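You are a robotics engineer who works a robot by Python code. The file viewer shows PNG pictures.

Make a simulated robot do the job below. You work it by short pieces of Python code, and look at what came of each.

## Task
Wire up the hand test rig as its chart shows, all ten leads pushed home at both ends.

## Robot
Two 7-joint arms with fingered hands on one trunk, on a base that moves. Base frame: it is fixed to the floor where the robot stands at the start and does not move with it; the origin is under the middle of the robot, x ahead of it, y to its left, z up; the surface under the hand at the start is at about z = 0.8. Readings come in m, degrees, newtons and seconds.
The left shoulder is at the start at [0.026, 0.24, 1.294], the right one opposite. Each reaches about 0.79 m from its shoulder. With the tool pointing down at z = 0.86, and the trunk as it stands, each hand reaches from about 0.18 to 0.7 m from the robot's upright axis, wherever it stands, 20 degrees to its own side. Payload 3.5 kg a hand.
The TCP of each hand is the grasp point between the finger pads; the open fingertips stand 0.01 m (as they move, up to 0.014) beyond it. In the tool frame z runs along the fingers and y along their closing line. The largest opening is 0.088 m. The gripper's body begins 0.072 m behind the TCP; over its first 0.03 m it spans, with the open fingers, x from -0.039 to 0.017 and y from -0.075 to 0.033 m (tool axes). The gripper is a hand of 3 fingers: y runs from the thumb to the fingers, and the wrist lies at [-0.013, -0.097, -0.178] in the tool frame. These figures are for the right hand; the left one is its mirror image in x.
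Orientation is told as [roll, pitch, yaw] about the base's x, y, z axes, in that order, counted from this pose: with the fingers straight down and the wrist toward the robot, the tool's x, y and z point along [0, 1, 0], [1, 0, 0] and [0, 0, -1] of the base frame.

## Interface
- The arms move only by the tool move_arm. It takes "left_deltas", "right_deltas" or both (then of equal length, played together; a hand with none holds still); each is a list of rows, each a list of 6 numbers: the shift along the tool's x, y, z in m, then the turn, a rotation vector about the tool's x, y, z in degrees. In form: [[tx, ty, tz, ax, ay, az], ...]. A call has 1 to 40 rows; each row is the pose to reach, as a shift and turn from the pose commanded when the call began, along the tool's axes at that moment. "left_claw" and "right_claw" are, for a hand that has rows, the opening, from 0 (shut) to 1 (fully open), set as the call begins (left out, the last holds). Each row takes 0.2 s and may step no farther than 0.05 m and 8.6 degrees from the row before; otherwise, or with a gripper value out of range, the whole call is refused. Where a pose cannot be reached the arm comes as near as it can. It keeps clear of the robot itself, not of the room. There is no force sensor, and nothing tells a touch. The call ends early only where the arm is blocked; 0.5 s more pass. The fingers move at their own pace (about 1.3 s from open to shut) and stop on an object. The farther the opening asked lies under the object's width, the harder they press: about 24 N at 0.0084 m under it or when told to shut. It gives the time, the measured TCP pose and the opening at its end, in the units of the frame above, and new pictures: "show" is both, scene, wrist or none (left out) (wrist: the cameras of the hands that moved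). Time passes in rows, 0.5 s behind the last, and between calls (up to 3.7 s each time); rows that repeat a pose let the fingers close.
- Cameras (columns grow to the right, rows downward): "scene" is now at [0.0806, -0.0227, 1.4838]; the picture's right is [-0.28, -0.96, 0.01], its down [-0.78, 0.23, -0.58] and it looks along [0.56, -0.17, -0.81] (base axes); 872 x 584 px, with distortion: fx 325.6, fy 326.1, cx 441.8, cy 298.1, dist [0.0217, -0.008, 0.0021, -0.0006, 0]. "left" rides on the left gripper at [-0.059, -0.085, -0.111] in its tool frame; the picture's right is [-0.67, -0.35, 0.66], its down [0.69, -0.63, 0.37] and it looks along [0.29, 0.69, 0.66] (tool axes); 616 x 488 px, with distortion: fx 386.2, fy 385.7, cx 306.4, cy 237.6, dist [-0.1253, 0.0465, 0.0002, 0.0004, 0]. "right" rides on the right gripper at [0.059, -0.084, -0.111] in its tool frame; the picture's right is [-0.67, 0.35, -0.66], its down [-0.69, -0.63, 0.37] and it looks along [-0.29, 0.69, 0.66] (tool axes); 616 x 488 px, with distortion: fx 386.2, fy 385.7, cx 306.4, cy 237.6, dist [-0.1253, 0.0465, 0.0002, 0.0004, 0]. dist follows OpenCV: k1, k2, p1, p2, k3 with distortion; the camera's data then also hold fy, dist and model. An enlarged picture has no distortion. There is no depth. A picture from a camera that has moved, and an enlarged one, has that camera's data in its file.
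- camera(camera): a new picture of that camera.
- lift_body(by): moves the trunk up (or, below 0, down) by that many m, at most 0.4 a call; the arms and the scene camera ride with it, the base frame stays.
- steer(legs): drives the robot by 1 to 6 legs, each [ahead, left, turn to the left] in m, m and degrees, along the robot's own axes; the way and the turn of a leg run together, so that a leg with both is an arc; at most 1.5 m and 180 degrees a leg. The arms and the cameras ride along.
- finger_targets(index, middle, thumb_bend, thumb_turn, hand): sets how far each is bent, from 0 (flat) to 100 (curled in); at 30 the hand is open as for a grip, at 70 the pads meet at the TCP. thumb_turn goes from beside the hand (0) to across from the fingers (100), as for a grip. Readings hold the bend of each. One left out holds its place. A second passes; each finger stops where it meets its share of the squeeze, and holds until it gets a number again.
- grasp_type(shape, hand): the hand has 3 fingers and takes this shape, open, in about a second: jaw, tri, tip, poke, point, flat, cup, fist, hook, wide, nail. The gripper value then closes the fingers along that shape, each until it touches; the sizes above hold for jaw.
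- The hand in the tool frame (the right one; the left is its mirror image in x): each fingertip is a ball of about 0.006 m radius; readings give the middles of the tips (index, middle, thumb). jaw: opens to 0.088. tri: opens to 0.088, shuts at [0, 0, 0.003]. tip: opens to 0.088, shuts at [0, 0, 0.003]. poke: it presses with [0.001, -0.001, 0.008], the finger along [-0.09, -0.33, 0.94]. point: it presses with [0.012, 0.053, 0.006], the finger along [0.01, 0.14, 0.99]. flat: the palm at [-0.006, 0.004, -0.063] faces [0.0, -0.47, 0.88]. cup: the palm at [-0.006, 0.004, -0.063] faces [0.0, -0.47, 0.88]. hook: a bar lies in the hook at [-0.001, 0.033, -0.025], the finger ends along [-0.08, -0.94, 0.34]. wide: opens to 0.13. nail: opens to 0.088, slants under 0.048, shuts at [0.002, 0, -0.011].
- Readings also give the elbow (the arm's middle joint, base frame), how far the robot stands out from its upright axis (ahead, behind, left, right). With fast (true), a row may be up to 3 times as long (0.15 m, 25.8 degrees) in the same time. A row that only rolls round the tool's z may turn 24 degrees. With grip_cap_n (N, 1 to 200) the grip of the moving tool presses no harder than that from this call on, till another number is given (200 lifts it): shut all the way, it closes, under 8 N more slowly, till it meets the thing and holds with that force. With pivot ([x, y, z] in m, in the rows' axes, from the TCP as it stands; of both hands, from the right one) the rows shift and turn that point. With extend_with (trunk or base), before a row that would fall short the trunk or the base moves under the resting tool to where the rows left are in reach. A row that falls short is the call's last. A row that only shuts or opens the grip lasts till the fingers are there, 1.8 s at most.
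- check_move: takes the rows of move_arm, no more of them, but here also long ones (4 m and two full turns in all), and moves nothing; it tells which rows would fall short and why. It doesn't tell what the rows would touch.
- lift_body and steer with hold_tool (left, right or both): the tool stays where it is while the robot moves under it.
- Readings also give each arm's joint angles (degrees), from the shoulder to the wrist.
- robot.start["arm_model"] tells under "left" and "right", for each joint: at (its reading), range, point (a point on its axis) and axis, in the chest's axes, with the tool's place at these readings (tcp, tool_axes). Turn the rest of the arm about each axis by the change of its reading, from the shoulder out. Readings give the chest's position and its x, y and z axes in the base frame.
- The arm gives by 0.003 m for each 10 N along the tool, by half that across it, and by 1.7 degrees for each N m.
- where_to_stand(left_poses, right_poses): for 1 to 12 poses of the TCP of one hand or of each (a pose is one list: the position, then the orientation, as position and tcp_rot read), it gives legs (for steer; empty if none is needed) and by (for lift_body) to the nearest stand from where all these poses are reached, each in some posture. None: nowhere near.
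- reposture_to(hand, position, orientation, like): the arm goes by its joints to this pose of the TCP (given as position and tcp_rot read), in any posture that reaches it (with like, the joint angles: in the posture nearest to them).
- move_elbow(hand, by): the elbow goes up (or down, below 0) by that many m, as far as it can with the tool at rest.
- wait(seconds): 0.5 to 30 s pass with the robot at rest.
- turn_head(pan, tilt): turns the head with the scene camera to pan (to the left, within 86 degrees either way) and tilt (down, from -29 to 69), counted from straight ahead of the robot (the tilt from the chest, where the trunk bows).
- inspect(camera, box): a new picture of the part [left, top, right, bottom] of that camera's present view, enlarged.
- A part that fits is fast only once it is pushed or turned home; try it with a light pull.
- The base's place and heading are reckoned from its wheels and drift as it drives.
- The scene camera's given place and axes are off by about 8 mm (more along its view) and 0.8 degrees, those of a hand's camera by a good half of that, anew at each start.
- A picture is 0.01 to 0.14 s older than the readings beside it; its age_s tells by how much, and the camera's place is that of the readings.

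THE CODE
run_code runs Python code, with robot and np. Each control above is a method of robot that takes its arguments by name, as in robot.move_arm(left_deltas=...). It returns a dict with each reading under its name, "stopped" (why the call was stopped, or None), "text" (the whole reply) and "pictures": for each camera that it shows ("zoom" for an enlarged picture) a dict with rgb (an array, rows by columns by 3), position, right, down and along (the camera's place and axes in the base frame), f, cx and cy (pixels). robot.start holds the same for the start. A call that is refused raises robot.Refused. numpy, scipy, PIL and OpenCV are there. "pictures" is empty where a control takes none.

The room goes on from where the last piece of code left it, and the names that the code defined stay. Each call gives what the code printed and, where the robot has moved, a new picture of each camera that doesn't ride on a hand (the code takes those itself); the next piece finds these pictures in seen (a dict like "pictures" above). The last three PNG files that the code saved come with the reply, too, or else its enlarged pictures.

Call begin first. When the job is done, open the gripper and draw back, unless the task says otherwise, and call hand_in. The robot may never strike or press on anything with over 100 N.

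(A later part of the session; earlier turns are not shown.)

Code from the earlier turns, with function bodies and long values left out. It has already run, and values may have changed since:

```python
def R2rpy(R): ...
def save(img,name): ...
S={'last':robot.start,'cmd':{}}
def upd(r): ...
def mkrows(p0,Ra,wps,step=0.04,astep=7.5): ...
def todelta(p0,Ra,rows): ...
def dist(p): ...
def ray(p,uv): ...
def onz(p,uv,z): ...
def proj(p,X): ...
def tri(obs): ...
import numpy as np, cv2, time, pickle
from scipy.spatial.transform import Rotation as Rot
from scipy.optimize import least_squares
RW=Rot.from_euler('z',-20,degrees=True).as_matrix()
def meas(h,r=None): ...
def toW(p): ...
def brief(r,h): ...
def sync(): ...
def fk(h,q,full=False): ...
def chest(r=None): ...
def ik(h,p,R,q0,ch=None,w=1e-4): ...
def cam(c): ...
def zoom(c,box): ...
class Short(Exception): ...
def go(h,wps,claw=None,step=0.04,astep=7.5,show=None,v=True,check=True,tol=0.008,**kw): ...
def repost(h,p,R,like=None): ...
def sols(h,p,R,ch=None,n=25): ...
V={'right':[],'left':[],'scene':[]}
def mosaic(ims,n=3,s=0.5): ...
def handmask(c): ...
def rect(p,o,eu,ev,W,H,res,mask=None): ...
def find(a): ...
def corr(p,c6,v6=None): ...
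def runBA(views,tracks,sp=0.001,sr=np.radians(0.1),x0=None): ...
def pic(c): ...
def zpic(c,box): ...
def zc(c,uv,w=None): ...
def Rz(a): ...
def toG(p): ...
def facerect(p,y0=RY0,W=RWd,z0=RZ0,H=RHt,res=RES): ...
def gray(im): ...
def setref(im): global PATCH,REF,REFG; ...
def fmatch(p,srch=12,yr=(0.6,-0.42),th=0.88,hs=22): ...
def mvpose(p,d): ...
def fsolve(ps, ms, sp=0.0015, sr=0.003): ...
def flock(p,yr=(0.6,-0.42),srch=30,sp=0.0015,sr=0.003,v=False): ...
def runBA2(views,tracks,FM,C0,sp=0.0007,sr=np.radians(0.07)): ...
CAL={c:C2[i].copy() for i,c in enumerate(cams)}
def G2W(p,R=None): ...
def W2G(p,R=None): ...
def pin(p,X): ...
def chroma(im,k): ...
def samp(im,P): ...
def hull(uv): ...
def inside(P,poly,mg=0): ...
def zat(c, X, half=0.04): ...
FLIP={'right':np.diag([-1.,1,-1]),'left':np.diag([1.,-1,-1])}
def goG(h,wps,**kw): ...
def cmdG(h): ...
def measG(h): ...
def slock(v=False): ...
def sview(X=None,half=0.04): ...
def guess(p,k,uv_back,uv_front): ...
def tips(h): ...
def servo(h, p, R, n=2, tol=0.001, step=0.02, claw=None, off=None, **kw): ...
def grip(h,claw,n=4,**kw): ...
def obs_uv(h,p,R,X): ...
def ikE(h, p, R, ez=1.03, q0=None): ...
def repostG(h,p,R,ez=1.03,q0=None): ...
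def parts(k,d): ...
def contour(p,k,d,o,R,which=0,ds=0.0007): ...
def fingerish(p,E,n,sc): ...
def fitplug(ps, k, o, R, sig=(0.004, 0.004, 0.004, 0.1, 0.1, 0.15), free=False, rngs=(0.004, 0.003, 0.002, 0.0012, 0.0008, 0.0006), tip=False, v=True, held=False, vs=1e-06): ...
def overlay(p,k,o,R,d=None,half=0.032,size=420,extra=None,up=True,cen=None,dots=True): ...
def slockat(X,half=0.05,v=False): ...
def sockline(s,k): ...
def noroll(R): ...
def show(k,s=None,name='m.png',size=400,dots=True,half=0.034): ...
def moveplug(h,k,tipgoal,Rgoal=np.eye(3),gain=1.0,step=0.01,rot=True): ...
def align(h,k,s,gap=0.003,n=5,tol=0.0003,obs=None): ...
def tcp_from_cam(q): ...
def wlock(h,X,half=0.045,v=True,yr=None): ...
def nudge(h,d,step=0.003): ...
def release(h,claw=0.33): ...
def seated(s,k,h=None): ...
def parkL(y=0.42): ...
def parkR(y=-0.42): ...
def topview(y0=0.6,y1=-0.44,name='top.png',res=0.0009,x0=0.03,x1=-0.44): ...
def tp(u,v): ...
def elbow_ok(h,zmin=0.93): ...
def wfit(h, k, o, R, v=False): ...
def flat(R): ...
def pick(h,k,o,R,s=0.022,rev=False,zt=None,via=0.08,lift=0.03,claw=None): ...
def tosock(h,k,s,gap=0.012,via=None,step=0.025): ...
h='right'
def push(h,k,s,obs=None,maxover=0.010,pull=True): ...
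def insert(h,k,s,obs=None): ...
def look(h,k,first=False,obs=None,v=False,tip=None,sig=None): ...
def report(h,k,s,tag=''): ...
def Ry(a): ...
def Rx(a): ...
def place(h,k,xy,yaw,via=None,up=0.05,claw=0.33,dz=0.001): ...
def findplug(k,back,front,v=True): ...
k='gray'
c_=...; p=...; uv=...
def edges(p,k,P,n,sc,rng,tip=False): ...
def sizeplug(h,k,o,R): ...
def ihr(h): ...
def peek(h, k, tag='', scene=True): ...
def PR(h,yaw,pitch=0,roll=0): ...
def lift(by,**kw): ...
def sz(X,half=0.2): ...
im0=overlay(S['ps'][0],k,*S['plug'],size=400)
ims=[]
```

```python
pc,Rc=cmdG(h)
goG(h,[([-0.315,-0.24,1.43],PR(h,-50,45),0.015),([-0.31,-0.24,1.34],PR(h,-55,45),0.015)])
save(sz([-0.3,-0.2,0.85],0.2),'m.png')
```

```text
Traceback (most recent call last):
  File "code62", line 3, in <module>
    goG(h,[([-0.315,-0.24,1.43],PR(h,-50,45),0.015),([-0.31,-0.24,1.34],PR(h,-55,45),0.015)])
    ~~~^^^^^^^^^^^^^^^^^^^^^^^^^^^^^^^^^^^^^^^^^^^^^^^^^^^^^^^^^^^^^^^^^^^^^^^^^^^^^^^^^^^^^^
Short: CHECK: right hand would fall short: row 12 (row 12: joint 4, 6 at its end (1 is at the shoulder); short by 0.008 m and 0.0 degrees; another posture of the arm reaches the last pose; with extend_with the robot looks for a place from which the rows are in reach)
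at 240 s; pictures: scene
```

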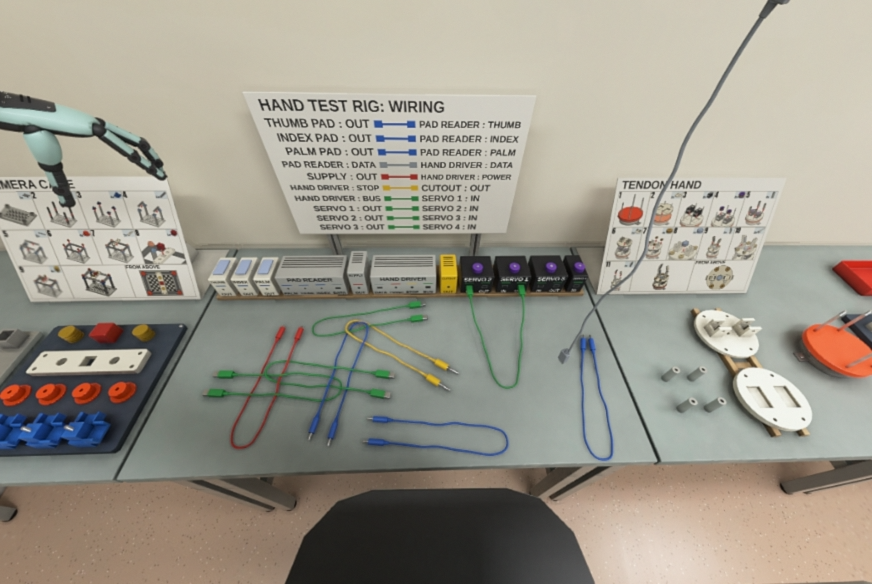

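```python
src=r'''
def baseG():
    b=S['last']['robot x, y, heading'];return np.r_[W2G(RW.T@np.r_[b[:2],0])[:2],b[2]+20-S['TG'][3]]
def reloc(v=True):
    # bring TG up to date from the head camera
    for it in range(3):
        f=toG(pic('scene'));ps=[toG(zc('scene',proj(f,[0,y,0.845])[0],300)) for y in np.clip(f['position'][1]+np.array([0.25,-0.22]),-0.25,0.42)]
        ms=[fmatch(z,70 if it==0 else 25,th=0.88) for z in ps];D=np.array([a[2] for m in ms for a in m])
        if it==0:
            ms2=[]
            for m in ms:
                if not m: ms2.append(m);continue
                D=np.array([a[2] for a in m]);kk=np.argmax([(np.linalg.norm(D-a,axis=1)<0.002).sum() for a in D]);ms2.append([a for a in m if np.linalg.norm(a[2]-D[kk])<0.003])
            ms=ms2
        X=np.array([a[0] for m in ms for a in m]);TG0=S['TG'].copy();rays=[ray(z,a[1]) for z,m in zip(ps,ms) for a in m]
        O=np.array([G2W(r[0]) for r in rays]);Dd=np.array([Rz(TG0[3])@(Rot.from_rotvec(DS0[3:]).apply(r[1])) for r in rays]);O=O+DS0[:3]
        def fn(x):
            Xw=X@Rz(TG0[3]+x[2]).T+TG0[:3]+[x[0],x[1],0];return np.cross(Xw-O,Dd).ravel()*1000
        s=least_squares(fn,np.zeros(3),loss='cauchy',f_scale=0.4,x_scale=[1e-3,1e-3,0.1]);S['TG']=TG0+[s.x[0],s.x[1],0,s.x[2]]
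        if v: print('reloc',len(X),np.round(s.x*[1000,1000,1],2),'res %.2f'%np.median(abs(s.fun)))
        if np.linalg.norm(s.x[:2])<0.002: break
DS0=np.array([-0.0005,0.0007,0.0009,-0.0002,0.0018,-0.0007])
def drive(x,y,**kw):
    b=baseG();d=Rz(-b[2])@np.array([x-b[0],y-b[1],0]);r=upd(robot.steer(legs=[[float(d[0]),float(d[1]),0]],**kw));sync()
    if r['stopped']: print('drive:',r['stopped'])
    print('base',np.round(baseG(),3));return r
'''
open('/workdir/h22.py','w').write(src);exec(src)
print(baseG())
drive(-0.72,baseG()[1])
pc,Rc=cmdG(h);print(pc)
goG(h,[([-0.315,-0.24,1.33],PR(h,-45,45),0.015)])
save(sz([-0.3,-0.2,0.85],0.2),'m.png')
```

```text
[-0.6535  0.0062 -0.852 ]
base [-0.72   0.01  -0.952]
[-0.3237 -0.2385  1.4646]
t=250 right p=[ 0.4243 -0.2432  1.3282] rpy=[-44.9   0.2  46.1] w=0.0108 J=[90.8, 89.2, -54.7, 137.7, 98.0, -92.7, 41.8] stop=None elb [ 0.17 -0.5   1.42] err mm [ 6.2  0.9 -2.6]
at 251 s; pictures: scene, m.png
```

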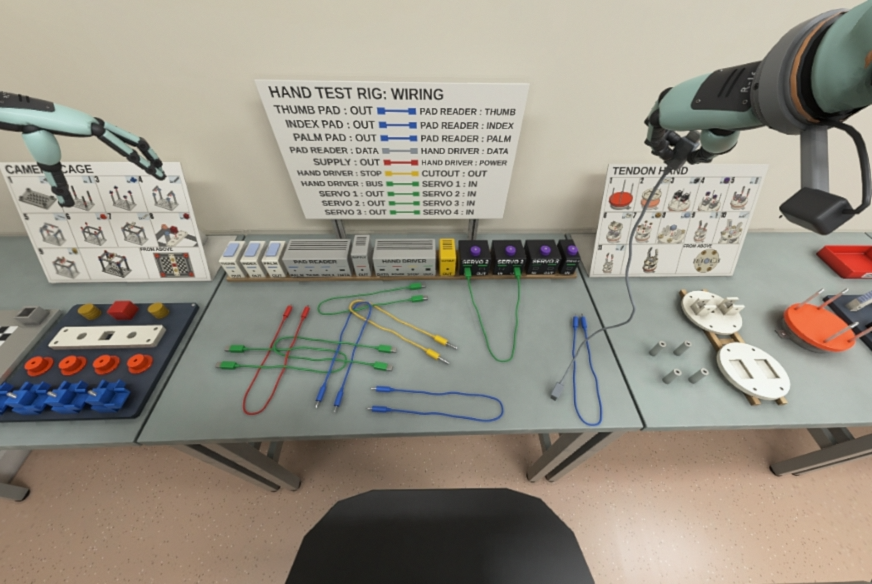

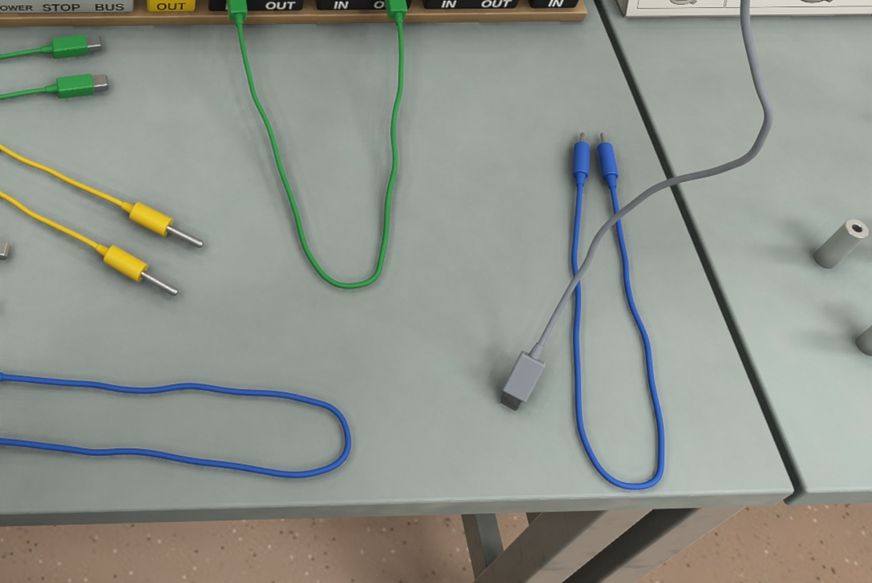

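```python
goG(h,[([-0.24,-0.11,1.27],PR(h,-15,40),0.02)],v=False);lift(-0.12)
goG(h,[([-0.19,-0.02,1.12],PR(h,5,30),0.02)],v=False);im=[sz([-0.25,-0.1,0.85],0.22)]
r=lift(-0.14);print(r['trunk travel left (down, up)'],measG(h)[0])
goG(h,[([-0.145,0.0,0.87],PR(h,10,5),0.02)]);slock();peek(h,k,'low')
im.append(overlay(S['ps'][0],k,*S['plug'],size=583))
save(mosaic(im,2,0.6),'m.png')
```

```text
[-0.114, 0.341] [-0.1908 -0.0204  0.9805]
t=262 right p=[ 0.5843 -0.0008  0.8675] rpy=[ -5.   -0.4 100.9] w=0.0108 J=[92.5, 41.5, -56.5, 82.3, 127.7, -83.2, -22.4] stop=None elb [ 0.42 -0.33  1.  ] err mm [ 0.3  0.5 -3.3]
low ih [-14.5   0.8   0.7] [ 14.8 -13.   11.3] n [45, 33] med 0.41 w 0.0108 [  5.3  10.4   4.1 -10.   12.    4.3   0.2 -14.7   2.9]
at 262 s; pictures: scene, m.png
```

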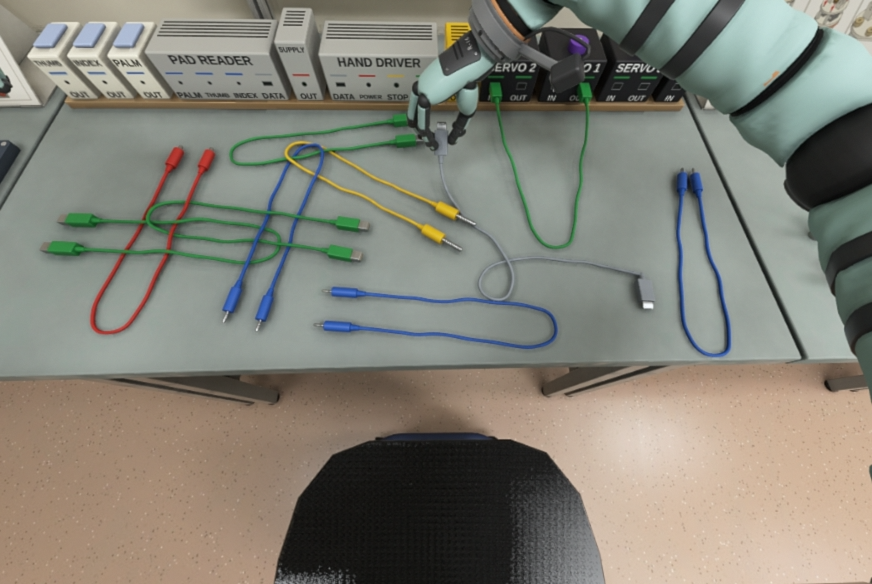

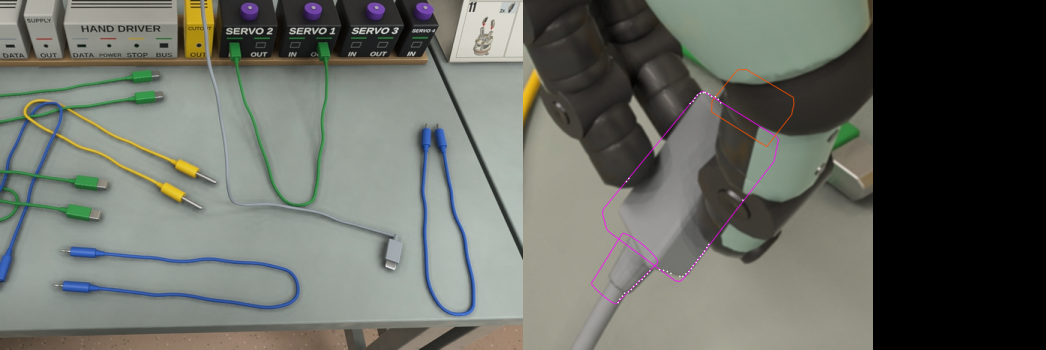

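```python
pc,Rc=cmdG(h)
goG(h,[([-0.135,-0.005,0.8145],PR(h,8,-5),0.008)],v=False);grip(h,0.33,n=3)
goG(h,[([-0.135,-0.005,0.84],PR(h,8,-5),0.01),([-0.16,-0.15,0.93],PR(h,-10,0)),([-0.2,-0.36,0.98],PR(h,-40,0))],v=False)
reloc();slock(True)
save(mosaic([sview([-0.31,-0.25,0.805],0.05)['rgb'],sview([-0.22,-0.05,0.805],0.14)['rgb']],2,0.7),'m.png')
```

```text
reloc 545 [-1.91  0.14  0.04] res 0.21
slock [267, 281] [-0.9  0.8  2.1 -0.2  2.7 -0.8] 0.03
at 270 s; pictures: scene, m.png
```

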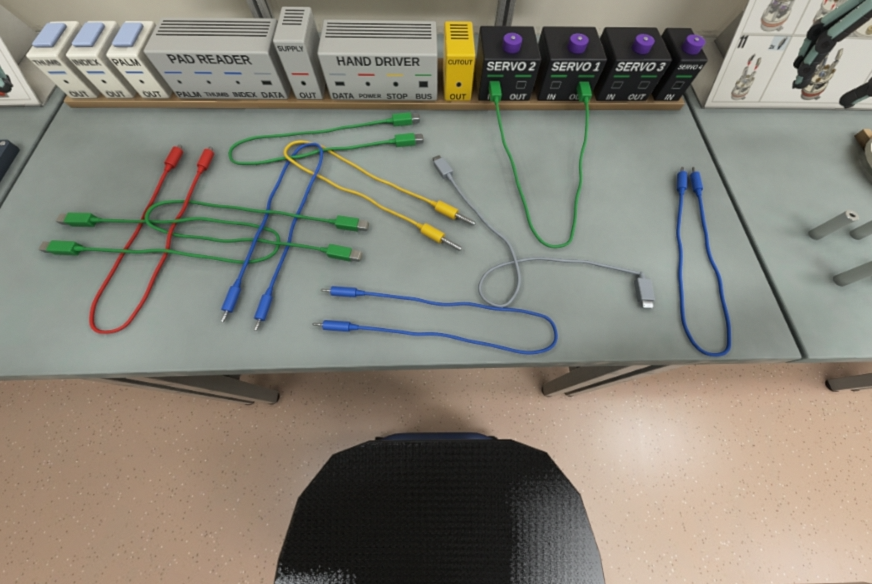

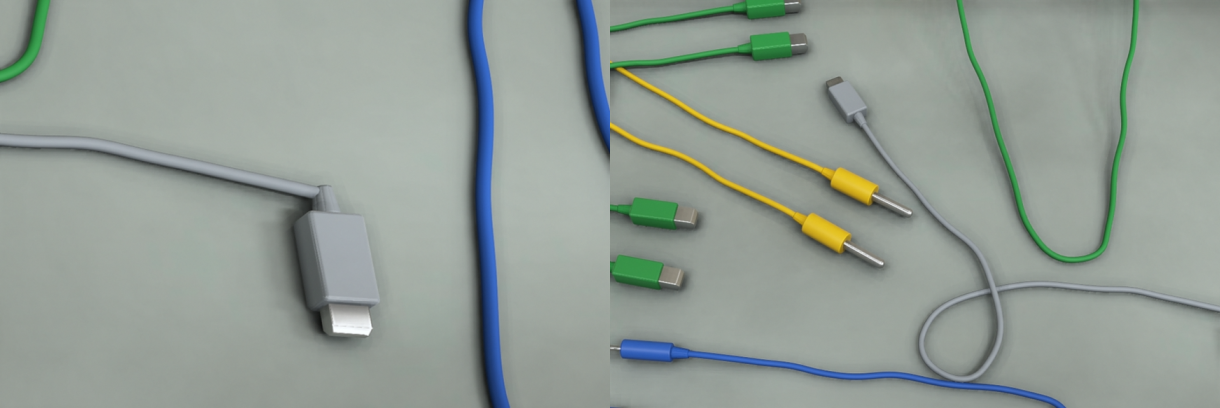

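```python
f=sview();a,b=onz(f,(447,170),0.805),onz(f,(438,158),0.805);print(a,b,measG('left')[0])
drive(-0.652,0.19);reloc()
h='left';o,R=findplug(k,a,b)
repostG(h,o+[-0.03,0.03,0.14],flat(R)@FLIP[h],1.03)
goG(h,[(o-R[:,0]*0.02+[0,0,0.07],flat(R)@FLIP[h])],claw=0.33,v=False)
p=zat(h,o-R[:,0]*0.012);im=cv2.GaussianBlur(p['rgb'].astype(np.float32),(0,0),1.5);s_,c_=chroma(im,'gray')
uv=pin(p,[o-R[:,0]*0.022+[0,0,0.005],o-R[:,0]*0.03+R[:,1]*0.02]);print(samp(c_,uv[None]),np.median(c_))
save(overlay(p,k,o,R),'m.png')
```

```text
[-0.1345 -0.0107  0.805 ] [-0.1114  0.002   0.805 ] [-0.2352  0.4201  0.98  ]
base [-0.648  0.193 -0.59 ]
reloc 487 [1.28 3.31 0.09] res 0.04
reloc 494 [ 0.01 -0.    0.  ] res 0.04
fit gray n [164] o [-0.1177  0.0013  0.8053] rpy [ 0.9  0.5 26.9] sd [0.1  0.14 0.14] med 0.47  
Traceback (most recent call last):
  File "code66", line 4, in <module>
    h='left';o,R=findplug(k,a,b)
                 ~~~~~~~~^^^^^^^
Short: poor plug fit
at 272 s; pictures: scene, m.png
```

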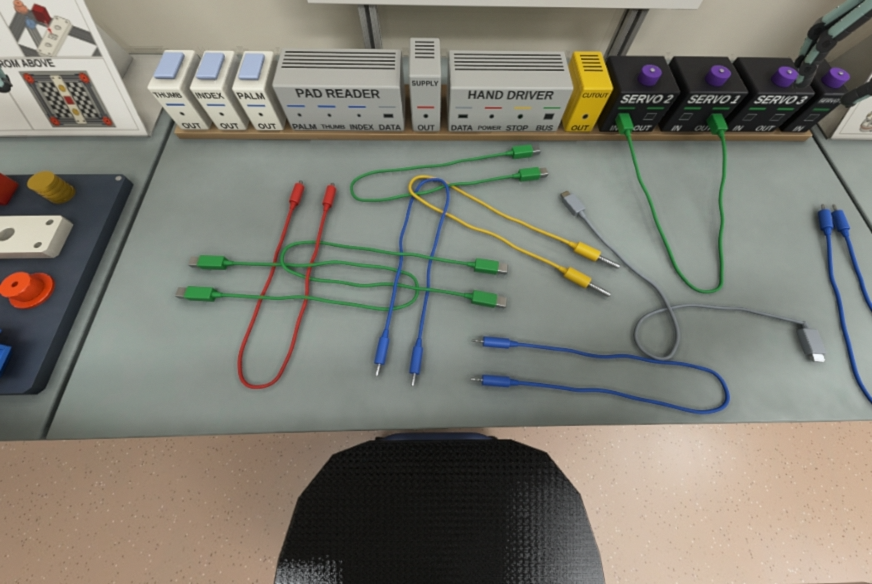

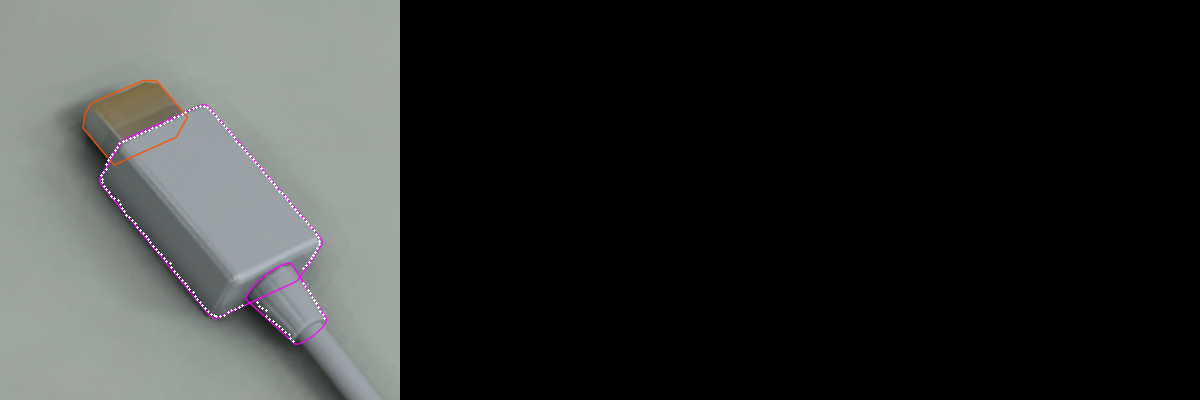

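```python
t_=open('/workdir/h19.py').read().replace("S['fitq']['med']>0.45","S['fitq']['med']>(0.62 if k=='gray' else 0.45)");open('/workdir/h19.py','w').write(t_);exec(t_)
o,R=S['plug']
repostG(h,o+[-0.03,0.03,0.14],flat(R)@FLIP[h],1.03)
goG(h,[(o-R[:,0]*0.02+[0,0,0.07],flat(R)@FLIP[h])],claw=0.33,v=False)
p=zat(h,o-R[:,0]*0.012);im=cv2.GaussianBlur(p['rgb'].astype(np.float32),(0,0),1.5);s_,c_=chroma(im,'gray')
uv=pin(p,[o-R[:,0]*0.022+[0,0,0.005],o-R[:,0]*0.03+R[:,1]*0.02]);print(samp(c_,uv[None]),np.median(c_))
save(overlay(p,k,o,R),'m.png')
```

```text
t=274 left p=[0.6602 0.3827 0.8994] rpy=[-22.   -5.4 -43.8] w=0.0878 J=[62.5, 58.0, -17.0, 92.4, 123.4, -92.8, 25.4] stop=stopped (left hand): the arm was blocked; the commanded pose is now the measured one elb [0.39 0.63 0.93] err mm [ 80.2 349.6 -46.7]
[[ 0.0127 -0.0107]] -0.012030347
at 277 s; pictures: scene, m.png
```

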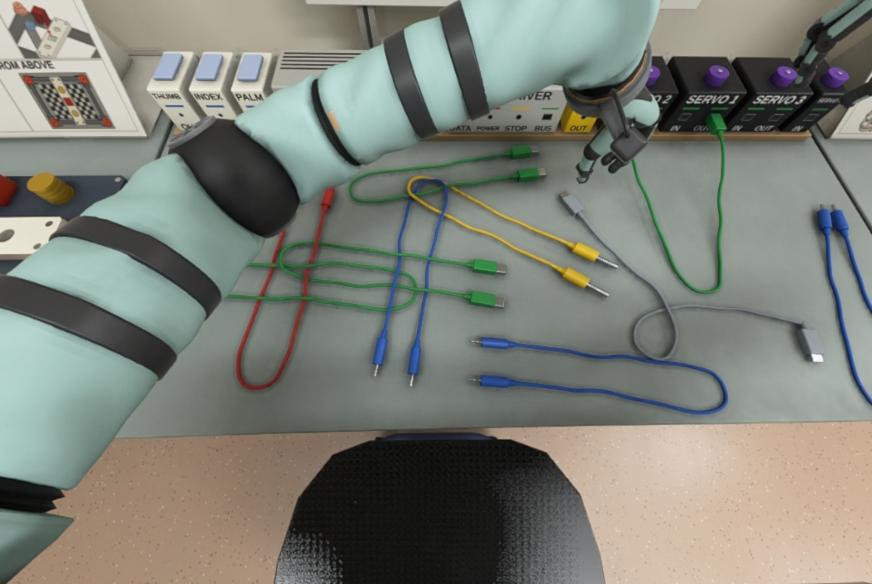

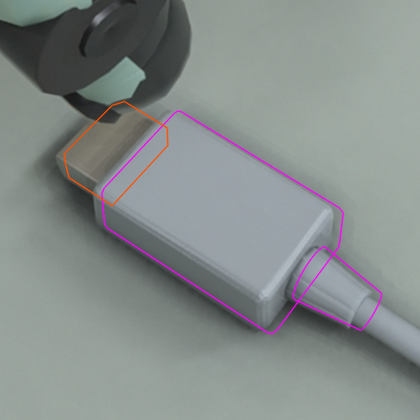

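```python
_repost0=repost
def repost(h,p,R,like=None):
    r=_repost0(h,p,R,like)
    if r['stopped']: raise Short('repost stopped')
    return r
print(brief(S['last'],'left'),S['last']['left_elbow'],baseG())
goG(h,[([-0.2,0.1,0.95],PR(h,30)),([-0.3,0.3,1.0],PR(h,30))],v=False)
reloc();slock(True)
o2,R2=findplug(k,o-R[:,0]*0.03,o);print(np.round((o2-o)*1000,1))
save(mosaic([sview([0,0.42,0.85],0.14)['rgb'],pic('scene')['rgb'][:,:872]],2,0.65),'m.png')
```

```text
t=277 left p=[ 0.5927 -0.0047  0.8781] rpy=[  0.   -0.2 -62. ] w=0.0303 J=[94.5, 10.4, -49.7, 80.8, 84.5, -90.3, 45.3] stop=None [0.576, 0.166, 0.9634] [-0.6496  0.191  -0.6768]
reloc 400 [0.   0.01 0.01] res 0.11
slock [181, 276] [-1.3  0.9  0.9 -0.5  0.7 -0.6] 0.05
fit gray n [163] o [-0.1179  0.0013  0.8053] rpy [ 0.8  0.6 26.7] sd [0.1  0.14 0.14] med 0.44  
[-0.1 -0.   0. ]
at 279 s; pictures: scene, m.png
```

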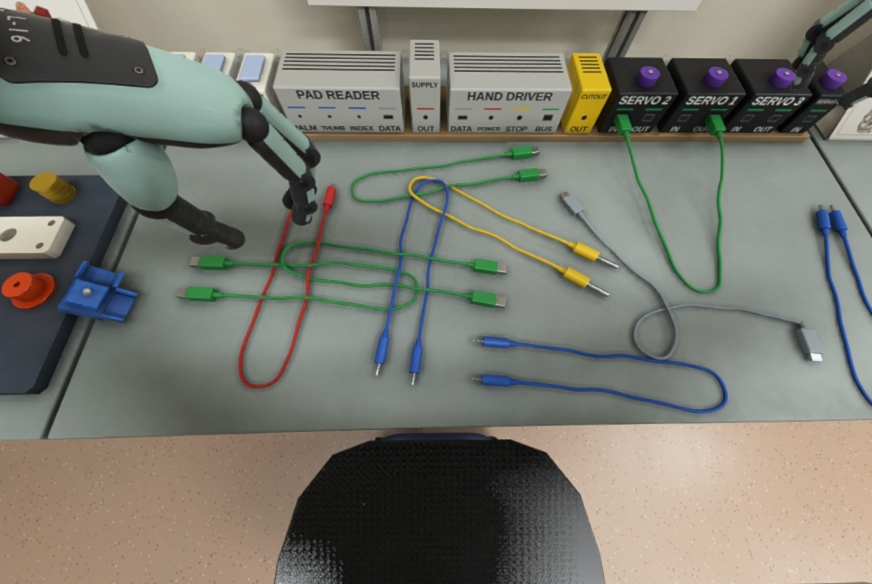

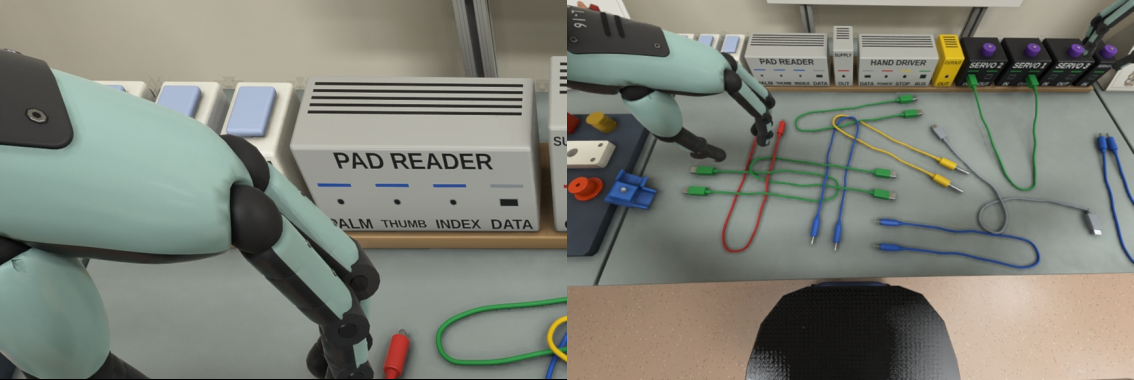

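```python
print(brief(S['last'],'left'),W2G(RW.T@np.array(S['last']['left_elbow'])))
r=lift(0.2);print(W2G(RW.T@np.array(S['last']['left_elbow'])))
goG(h,[([-0.22,0.2,1.2],PR(h,30))],v=False);print(W2G(RW.T@np.array(S['last']['left_elbow'])))
r=upd(robot.turn_head(pan=50,tilt=55))
TGold=np.array([0.727,0.0011,0.0008,0.952]);TGnow=S['TG'].copy()
def oldG(p):
    S['TG']=TGold;q=toG(p);S['TG']=TGnow;return q
old=oldG(corr(V['scene'][1],CAL['scene']));now=toG(pic('scene'))
a=rect(old,[-0.02,1.2,0.815],[0,-1,0],[-1,0,0],1000,600,0.0007)[0];b=rect(now,[-0.02,1.2,0.815],[0,-1,0],[-1,0,0],1000,600,0.0007)[0]
save(np.vstack([a,b]),'m.png')
```

```text
t=279 left p=[0.4226 0.3001 1.0023] rpy=[  0.   -0.6 -58.7] w=0.0303 J=[84.9, 71.6, -18.3, 143.4, 135.5, -101.3, 67.9] stop=None [-0.3216  0.6463  1.0484]
[-0.4177  0.6615  1.3077]
[-0.33    0.5572  1.3004]
at 285 s; pictures: scene, m.png
```

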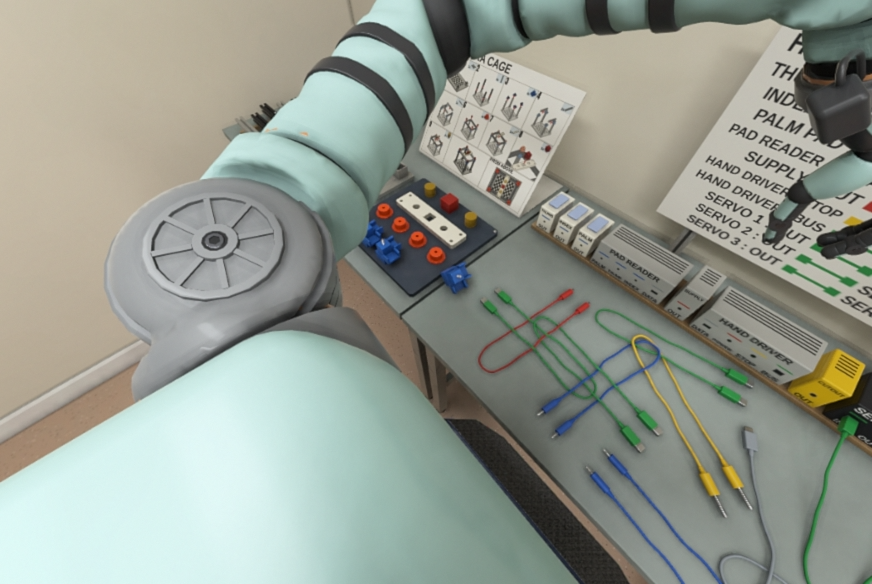

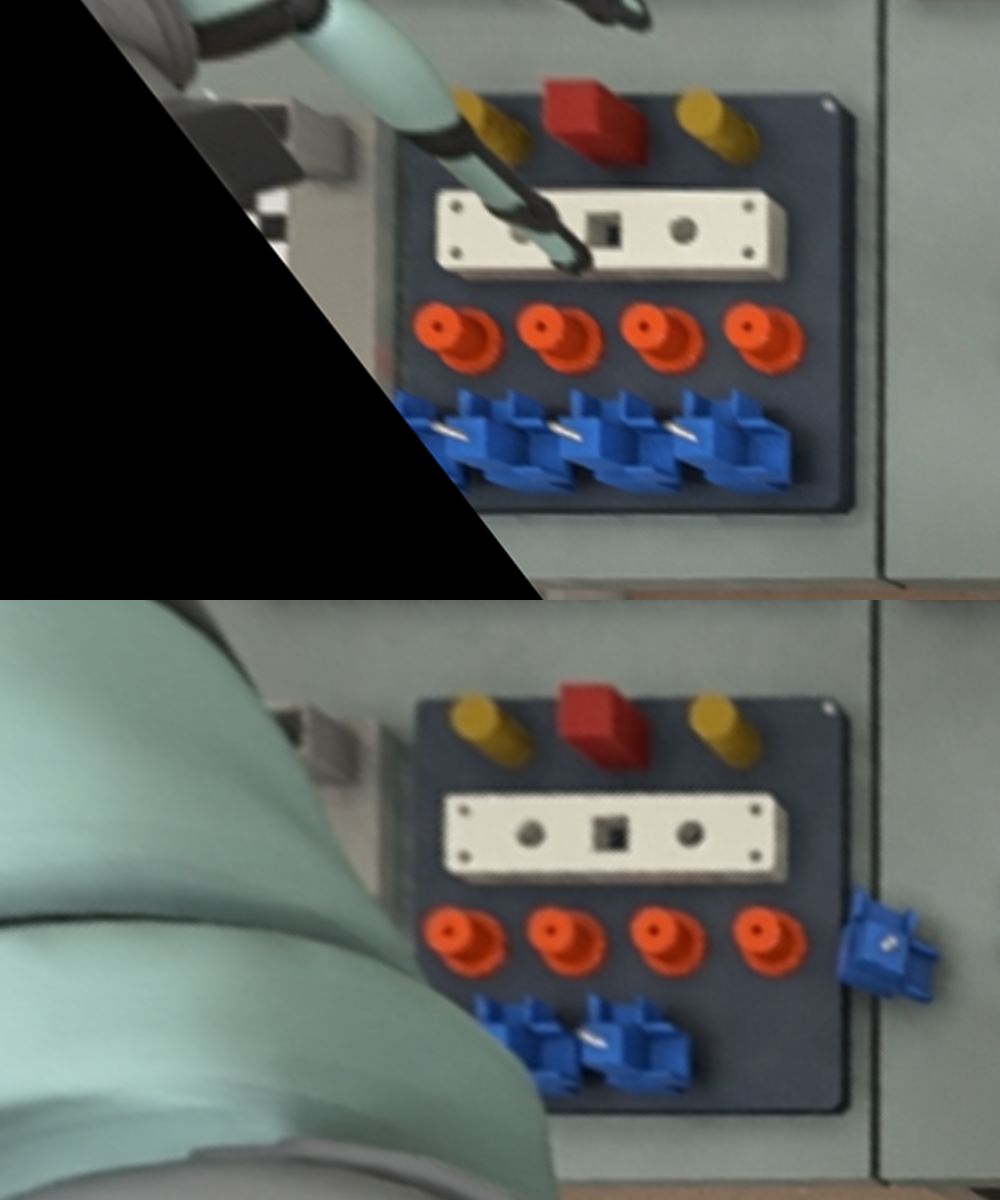

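```python
print(measG('right')[0],measG('left')[0])
drive(-0.70,0.19);drive(-0.70,0.55)
r=upd(robot.turn_head(pan=0,tilt=55))
now=toG(pic('scene'));print(now['position'],measG('right')[0],measG('left')[0])
goG('left',[([-0.25,0.95,1.2],PR('left',60))],v=True)
z1=zat('scene',[-0.3,0.68,0.83],0.12);z2=zat('scene',[-0.26,0.57,0.83],0.05)
save(mosaic([z1['rgb'],z2['rgb']],2,0.7),'m.png')
```

```text
[-0.1303 -0.1787  1.1785] [-0.2206  0.1984  1.2013]
base [-0.697  0.191 -0.787]
base [-0.7    0.557 -0.687]
[-0.5983  0.5589  1.4184] [-0.1812  0.1849  1.1782] [-0.2718  0.5609  1.2027]
t=294 left p=[0.4558 0.9494 1.199 ] rpy=[ -0.2  -0.1 -28.7] w=0.0303 J=[58.6, 105.9, -43.6, 104.0, 135.5, -70.7, 7.9] stop=None elb [0.1  1.07 1.33] err mm [-4.6 -0.2 -1.8]
at 294 s; pictures: scene, m.png
```

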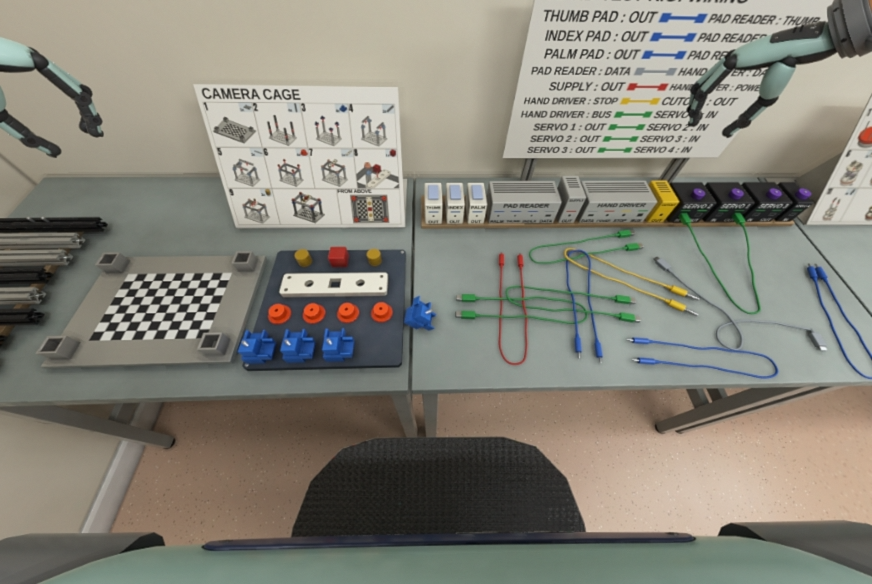

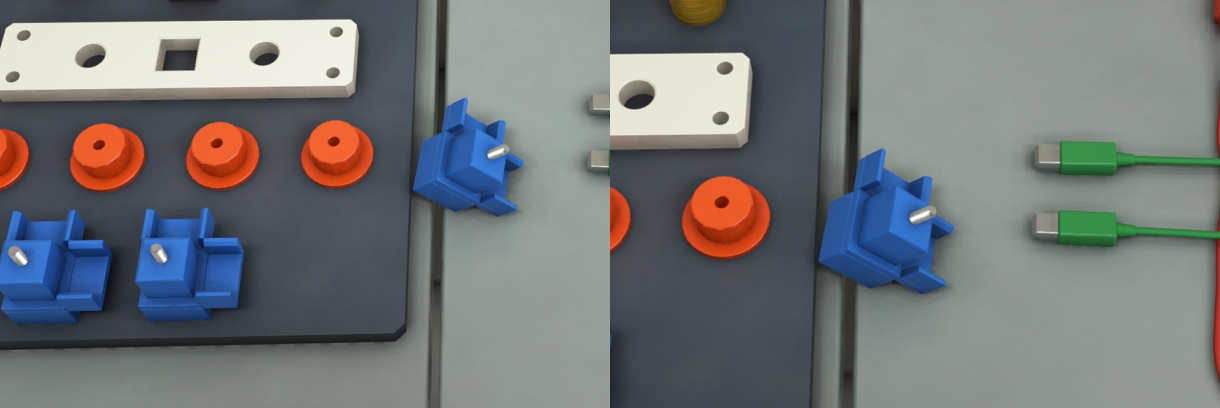

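```python
goG('left',[([-0.27,0.78,1.08],PR('left',50)),([-0.30,0.70,1.02],PR('left',45))]);print(S['last']['left_elbow'])
Xa=np.array([-0.255,0.56,0.84]);Xb=np.array([-0.335,0.745,0.85])
A1=zat('scene',Xa,0.045);B1=zat('scene',Xb,0.045);A2=zat('left',Xa,0.045)
def grid(p,s=1.0,crop=None):
    im=p['rgb'].copy();H,W=im.shape[:2]
    for u in range(0,W,50): cv2.line(im,(u,0),(u,6),(255,255,0),1);cv2.putText(im,str(u),(u+1,16),0,0.35,(255,255,0),1)
    for v in range(0,H,50): cv2.line(im,(0,v),(6,v),(255,255,0),1);cv2.putText(im,str(v),(8,v+4),0,0.35,(255,255,0),1)
    return im
save(grid(A1),'a1.png');save(grid(A2),'a2.png');save(grid(B1),'b1.png')
```

```text
t=296 left p=[0.4122 0.7011 1.0216] rpy=[  0.2   0.1 -43.6] w=0.0303 J=[54.9, 72.1, -55.5, 132.2, 80.3, -66.3, 50.5] stop=None elb [0.22 1.03 1.21] err mm [-3.   2.3  0.8]
[0.5637, 0.8951, 1.2128]
at 296 s; pictures: scene, a1.png, a2.png, b1.png
```

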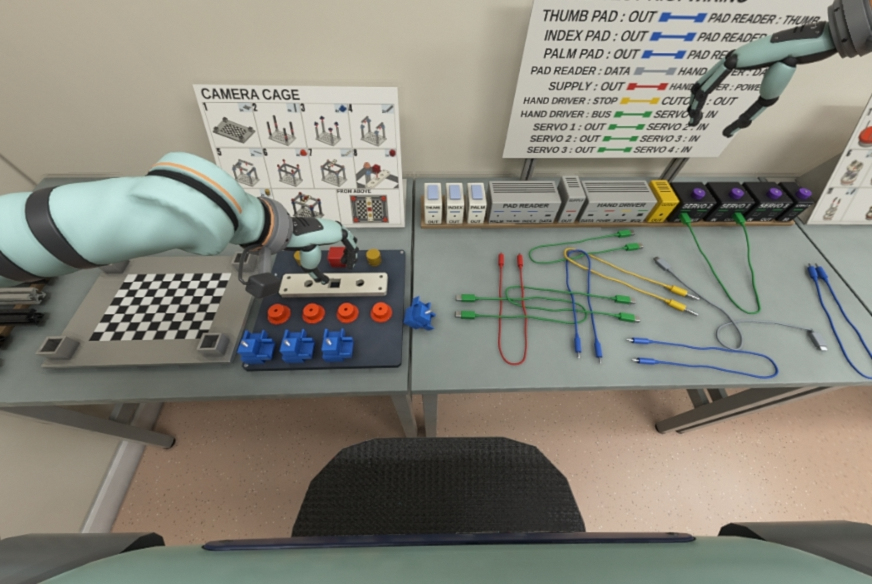

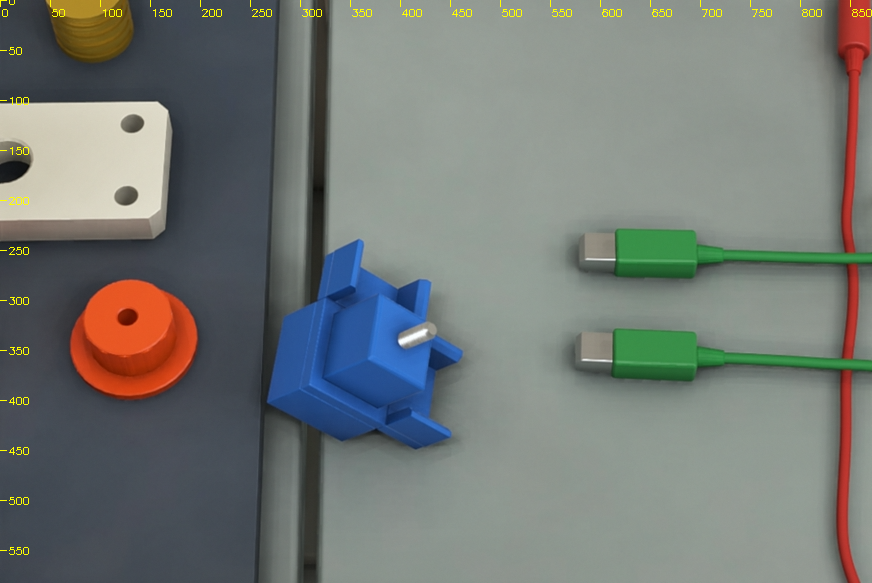

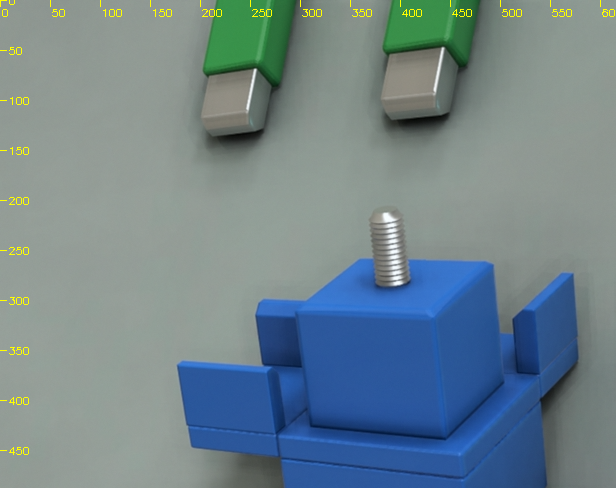

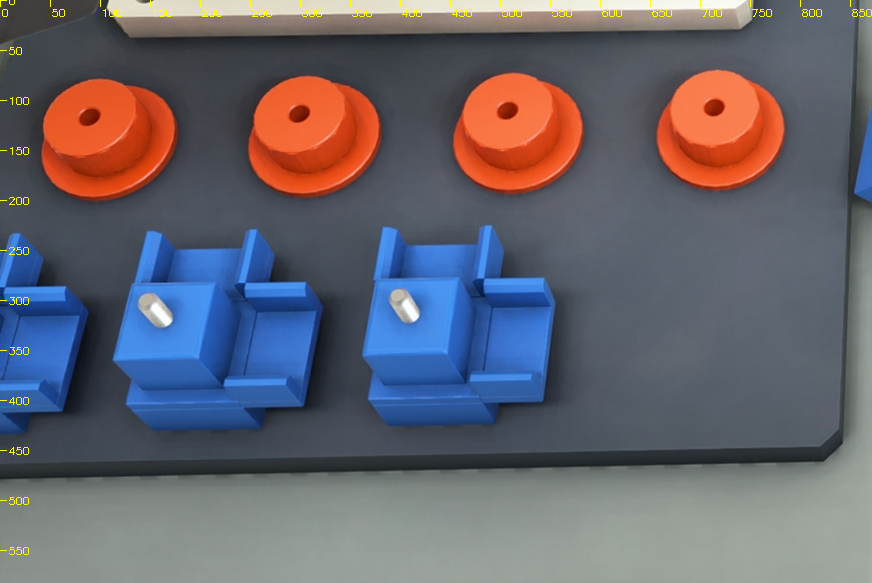

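```python
pts=dict(tNW=((379,293),(297,309)),tSW=((368,358),(434,311)),tSE=((425,391),(494,263)),bSW=((322,372),(446,438)),bNW=((335,308),(312,425)),bSE=((386,408),(504,384)),pin=((431,329),(385,211)),pinb=((404,342),(393,281)))
Pq={}
for n,(u1,u2) in pts.items():
    Pq[n],e=tri([(A1,u1),(A2,u2)]);print(n,Pq[n],e)
ex=(Pq['tNW']-Pq['tSW']+Pq['bNW']-Pq['bSW'])/2;ey=(Pq['tSW']-Pq['tSE']+Pq['bSW']-Pq['bSE'])/2;ez=(Pq['tNW']-Pq['bNW']+Pq['tSW']-Pq['bSW']+Pq['tSE']-Pq['bSE'])/3
print([np.linalg.norm(a) for a in(ex,ey,ez)])
U_,_,Vt=np.linalg.svd(np.c_[ex/np.linalg.norm(ex),ey/np.linalg.norm(ey),ez/np.linalg.norm(ez)]);Rb=U_@Vt;print(Rb,Rot.from_matrix(Rb).as_euler('xyz',degrees=True))
ctop=(Pq['tNW']+Pq['tSE'])/2;print(ctop)
goG('left',[([-0.33,0.86,1.02],PR('left',45))],v=False)
B1=zat('scene',Xb,0.045);B2=zat('left',Xb,0.06);save(grid(B2),'a2.png');save(grid(B1),'b1.png')
```

```text
tNW [-0.262   0.579   0.8516] [np.float64(0.1), np.float64(0.1)]
tSW [-0.2876  0.5823  0.8531] [np.float64(0.0), np.float64(0.0)]
tSE [-0.2893  0.5638  0.8329] [np.float64(0.1), np.float64(0.1)]
bSW [-0.2843  0.5987  0.8359] [np.float64(0.9), np.float64(0.9)]
bNW [-0.2588  0.5948  0.8347] [np.float64(1.0), np.float64(1.0)]
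bSE [-0.2843  0.5778  0.81  ] [np.float64(0.5), np.float64(0.5)]
pin [-0.2768  0.5616  0.8531] [np.float64(0.0), np.float64(0.0)]
pinb [-0.2756  0.5707  0.8428] [np.float64(0.3), np.float64(0.3)]
[np.float64(0.02581902989185586), np.float64(0.030329929652467783), np.float64(0.02476278970886845)]
[[ 0.9897  0.0882 -0.1127]
 [-0.1419  0.7068 -0.693 ]
 [ 0.0185  0.7019  0.7121]] [44.5868 -1.0598 -8.1599]
[-0.2756  0.5714  0.8423]
at 298 s; pictures: scene, a2.png, b1.png
```

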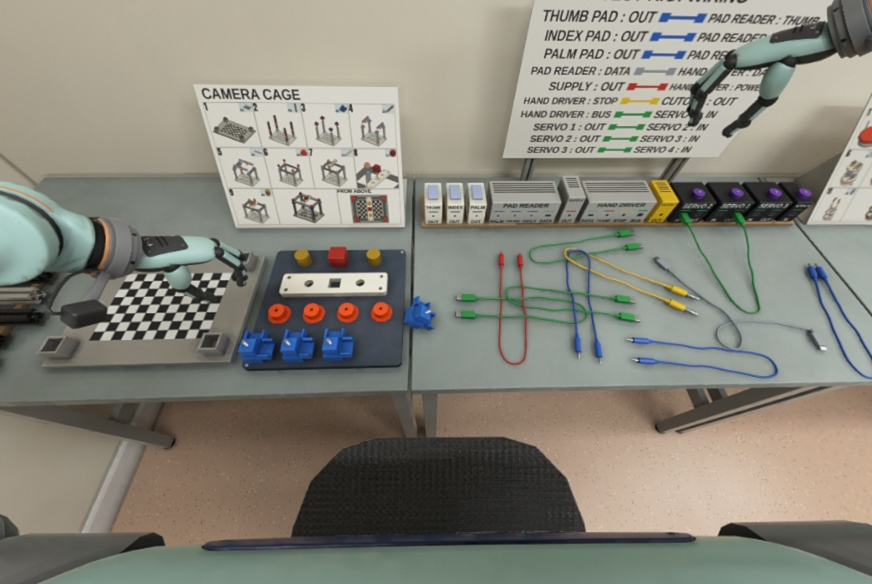

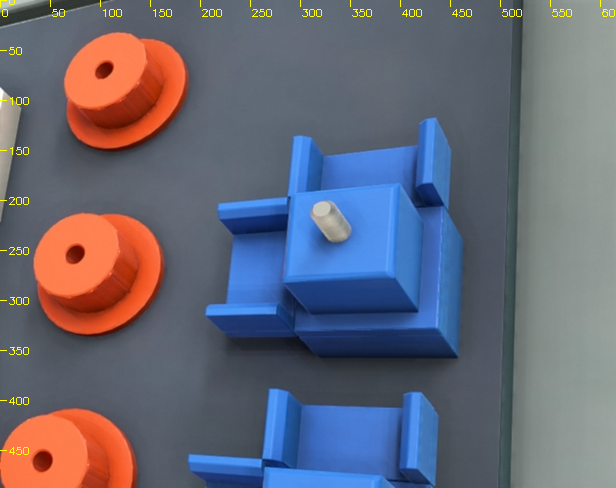

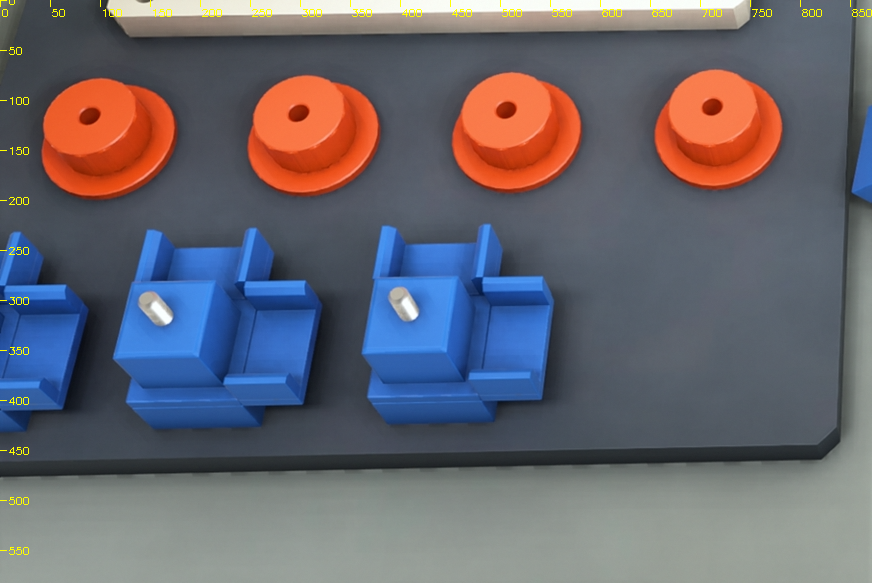

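```python
nb={n:tri([(B1,u1),(B2,u2)]) for n,(u1,u2) in dict(NW=((377,277),(284,282)),NE=((458,275),(293,192)),SW=((363,351),(392,277)),SE=((447,349),(399,184)),wall=((383,227),(206,315))).items()}
for n,v_ in nb.items(): print(n,v_)
c1=np.mean([nb[n][0] for n in('NW','NE','SW','SE')],0);c2=np.mean([onz(B1,u,c1[2]) for u in[(132,282),(216,280),(114,356),(200,354)]],0);home=2*c1-c2;print(c1,c2,home)
print('old view of the part',onz(old,(104,386),c1[2]))
src=r'''
EZ={'min':0.955}
def go(h,wps,claw=None,step=0.04,astep=7.5,show=None,v=True,check=True,tol=0.008,**kw):
    p0,Ra=S['cmd'][h]
    rows=mkrows(p0,Ra,wps,step,astep)
    if check and len(rows)>2:
        c=robot.check_move(**{h+'_deltas':todelta(p0,Ra,rows[:40])})
        if not c['text'].startswith('every row'): raise Short('CHECK: '+c['text'].split('\n')[0])
    while rows:
        p0,Ra=S['cmd'][h];room=S['last'][h+'_elbow'][2]-EZ['min']+0.035
        # as many rows as cannot bring the elbow too low
        n=1;cost=0;pp,Rp=p0,Ra
        for i,(p,R) in enumerate(rows[:40]):
            cost+=0.5*np.linalg.norm(p-pp)+0.6*max(0,pp[2]-p[2])+0.1*np.linalg.norm(Rot.from_matrix(Rp.T@R).as_rotvec());pp,Rp=p,R
            if cost>room and i: break
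            n=i+1
        part,rows=rows[:n],rows[n:]
        a={h+'_deltas':todelta(p0,Ra,part)}
        if claw is not None: a[h+'_claw']=float(claw)
        r=upd(robot.move_arm(**a,**kw))
        S['cmd'][h]=part[-1]
        e=meas(h)[0]-part[-1][0]
        tail=[l for l in r['text'].split('\n') if 'short' in l or 'stopped' in l]
        if r['stopped'] or tail:
            print(brief(r,h),'err',np.round(e*1000,1)); S['cmd'][h]=meas(h); raise Short(str(tail))
        if np.linalg.norm(e)>(0.02 if rows else tol): print('LARGE ERR',np.round(e*1000,1))
        ez=r[h+'_elbow'][2]
        if ez<EZ['min'] and (rows or len(part)>3):
            r=upd(robot.move_elbow(hand=h,by=EZ['min']+0.06-ez))
            if r[h+'_elbow'][2]<EZ['min']-0.02: raise Short('elbow low %.3f'%r[h+'_elbow'][2])
    if v: print(brief(r,h),'elb',np.round(W2G(RW.T@np.array(r[h+'_elbow'])),2),'err mm',np.round((meas(h)[0]-S['cmd'][h][0])*1000,1))
    return r
'''
open('/workdir/h23.py','w').write(src);exec(src)
goG('left',[([-0.28,0.92,1.15],PR('left',50))],v=False)
Rg=Rb@Rz(-90)@FLIP['right'];print(Rg,R2rpy(Rg))
for yb in(0.56,0.7):
    cp,cR=chest();print(yb,ikE('right',*G2W(ctop-[0,yb-0.557,0],Rg),1.1))
save(mosaic([zat('scene',Xa,0.1)['rgb']],1,0.3),'m.png')
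```

```text
NW (array([-0.3358,  0.7597,  0.8603]), [np.float64(1.0), np.float64(1.0)])
NE (array([-0.3361,  0.7345,  0.8614]), [np.float64(1.1), np.float64(1.1)])
SW (array([-0.3606,  0.7597,  0.8609]), [np.float64(1.0), np.float64(1.0)])
SE (array([-0.3605,  0.7346,  0.8607]), [np.float64(1.2), np.float64(1.2)])
wall (array([-0.3128,  0.7644,  0.8496]), [np.float64(0.7), np.float64(0.7)])
[-0.3483  0.7471  0.8608] [-0.3475  0.8212  0.8608] [-0.349   0.673   0.8608]
old view of the part [-0.3494  0.6501  0.8608]
[[ 0.0882  0.9897  0.1127]
 [ 0.7068 -0.1419  0.693 ]
 [ 0.7019  0.0185 -0.7121]] [44.5868 -1.0598 -8.1599]
0.56 (array([ 47.5101,  35.8235, -84.4818, 102.3471,   2.7781, -52.6226, 152.8175]), np.float64(0.00011656347833348154), array([0.2722, 0.1852, 1.064 ]))
0.7 (array([ 39.609 ,  57.5392, -79.5138, 108.2046,  -9.0577, -33.1428, 151.0515]), np.float64(5.5577103878699106e-05), array([0.216 , 0.0873, 1.1051]))
at 299 s; pictures: scene, m.png
```

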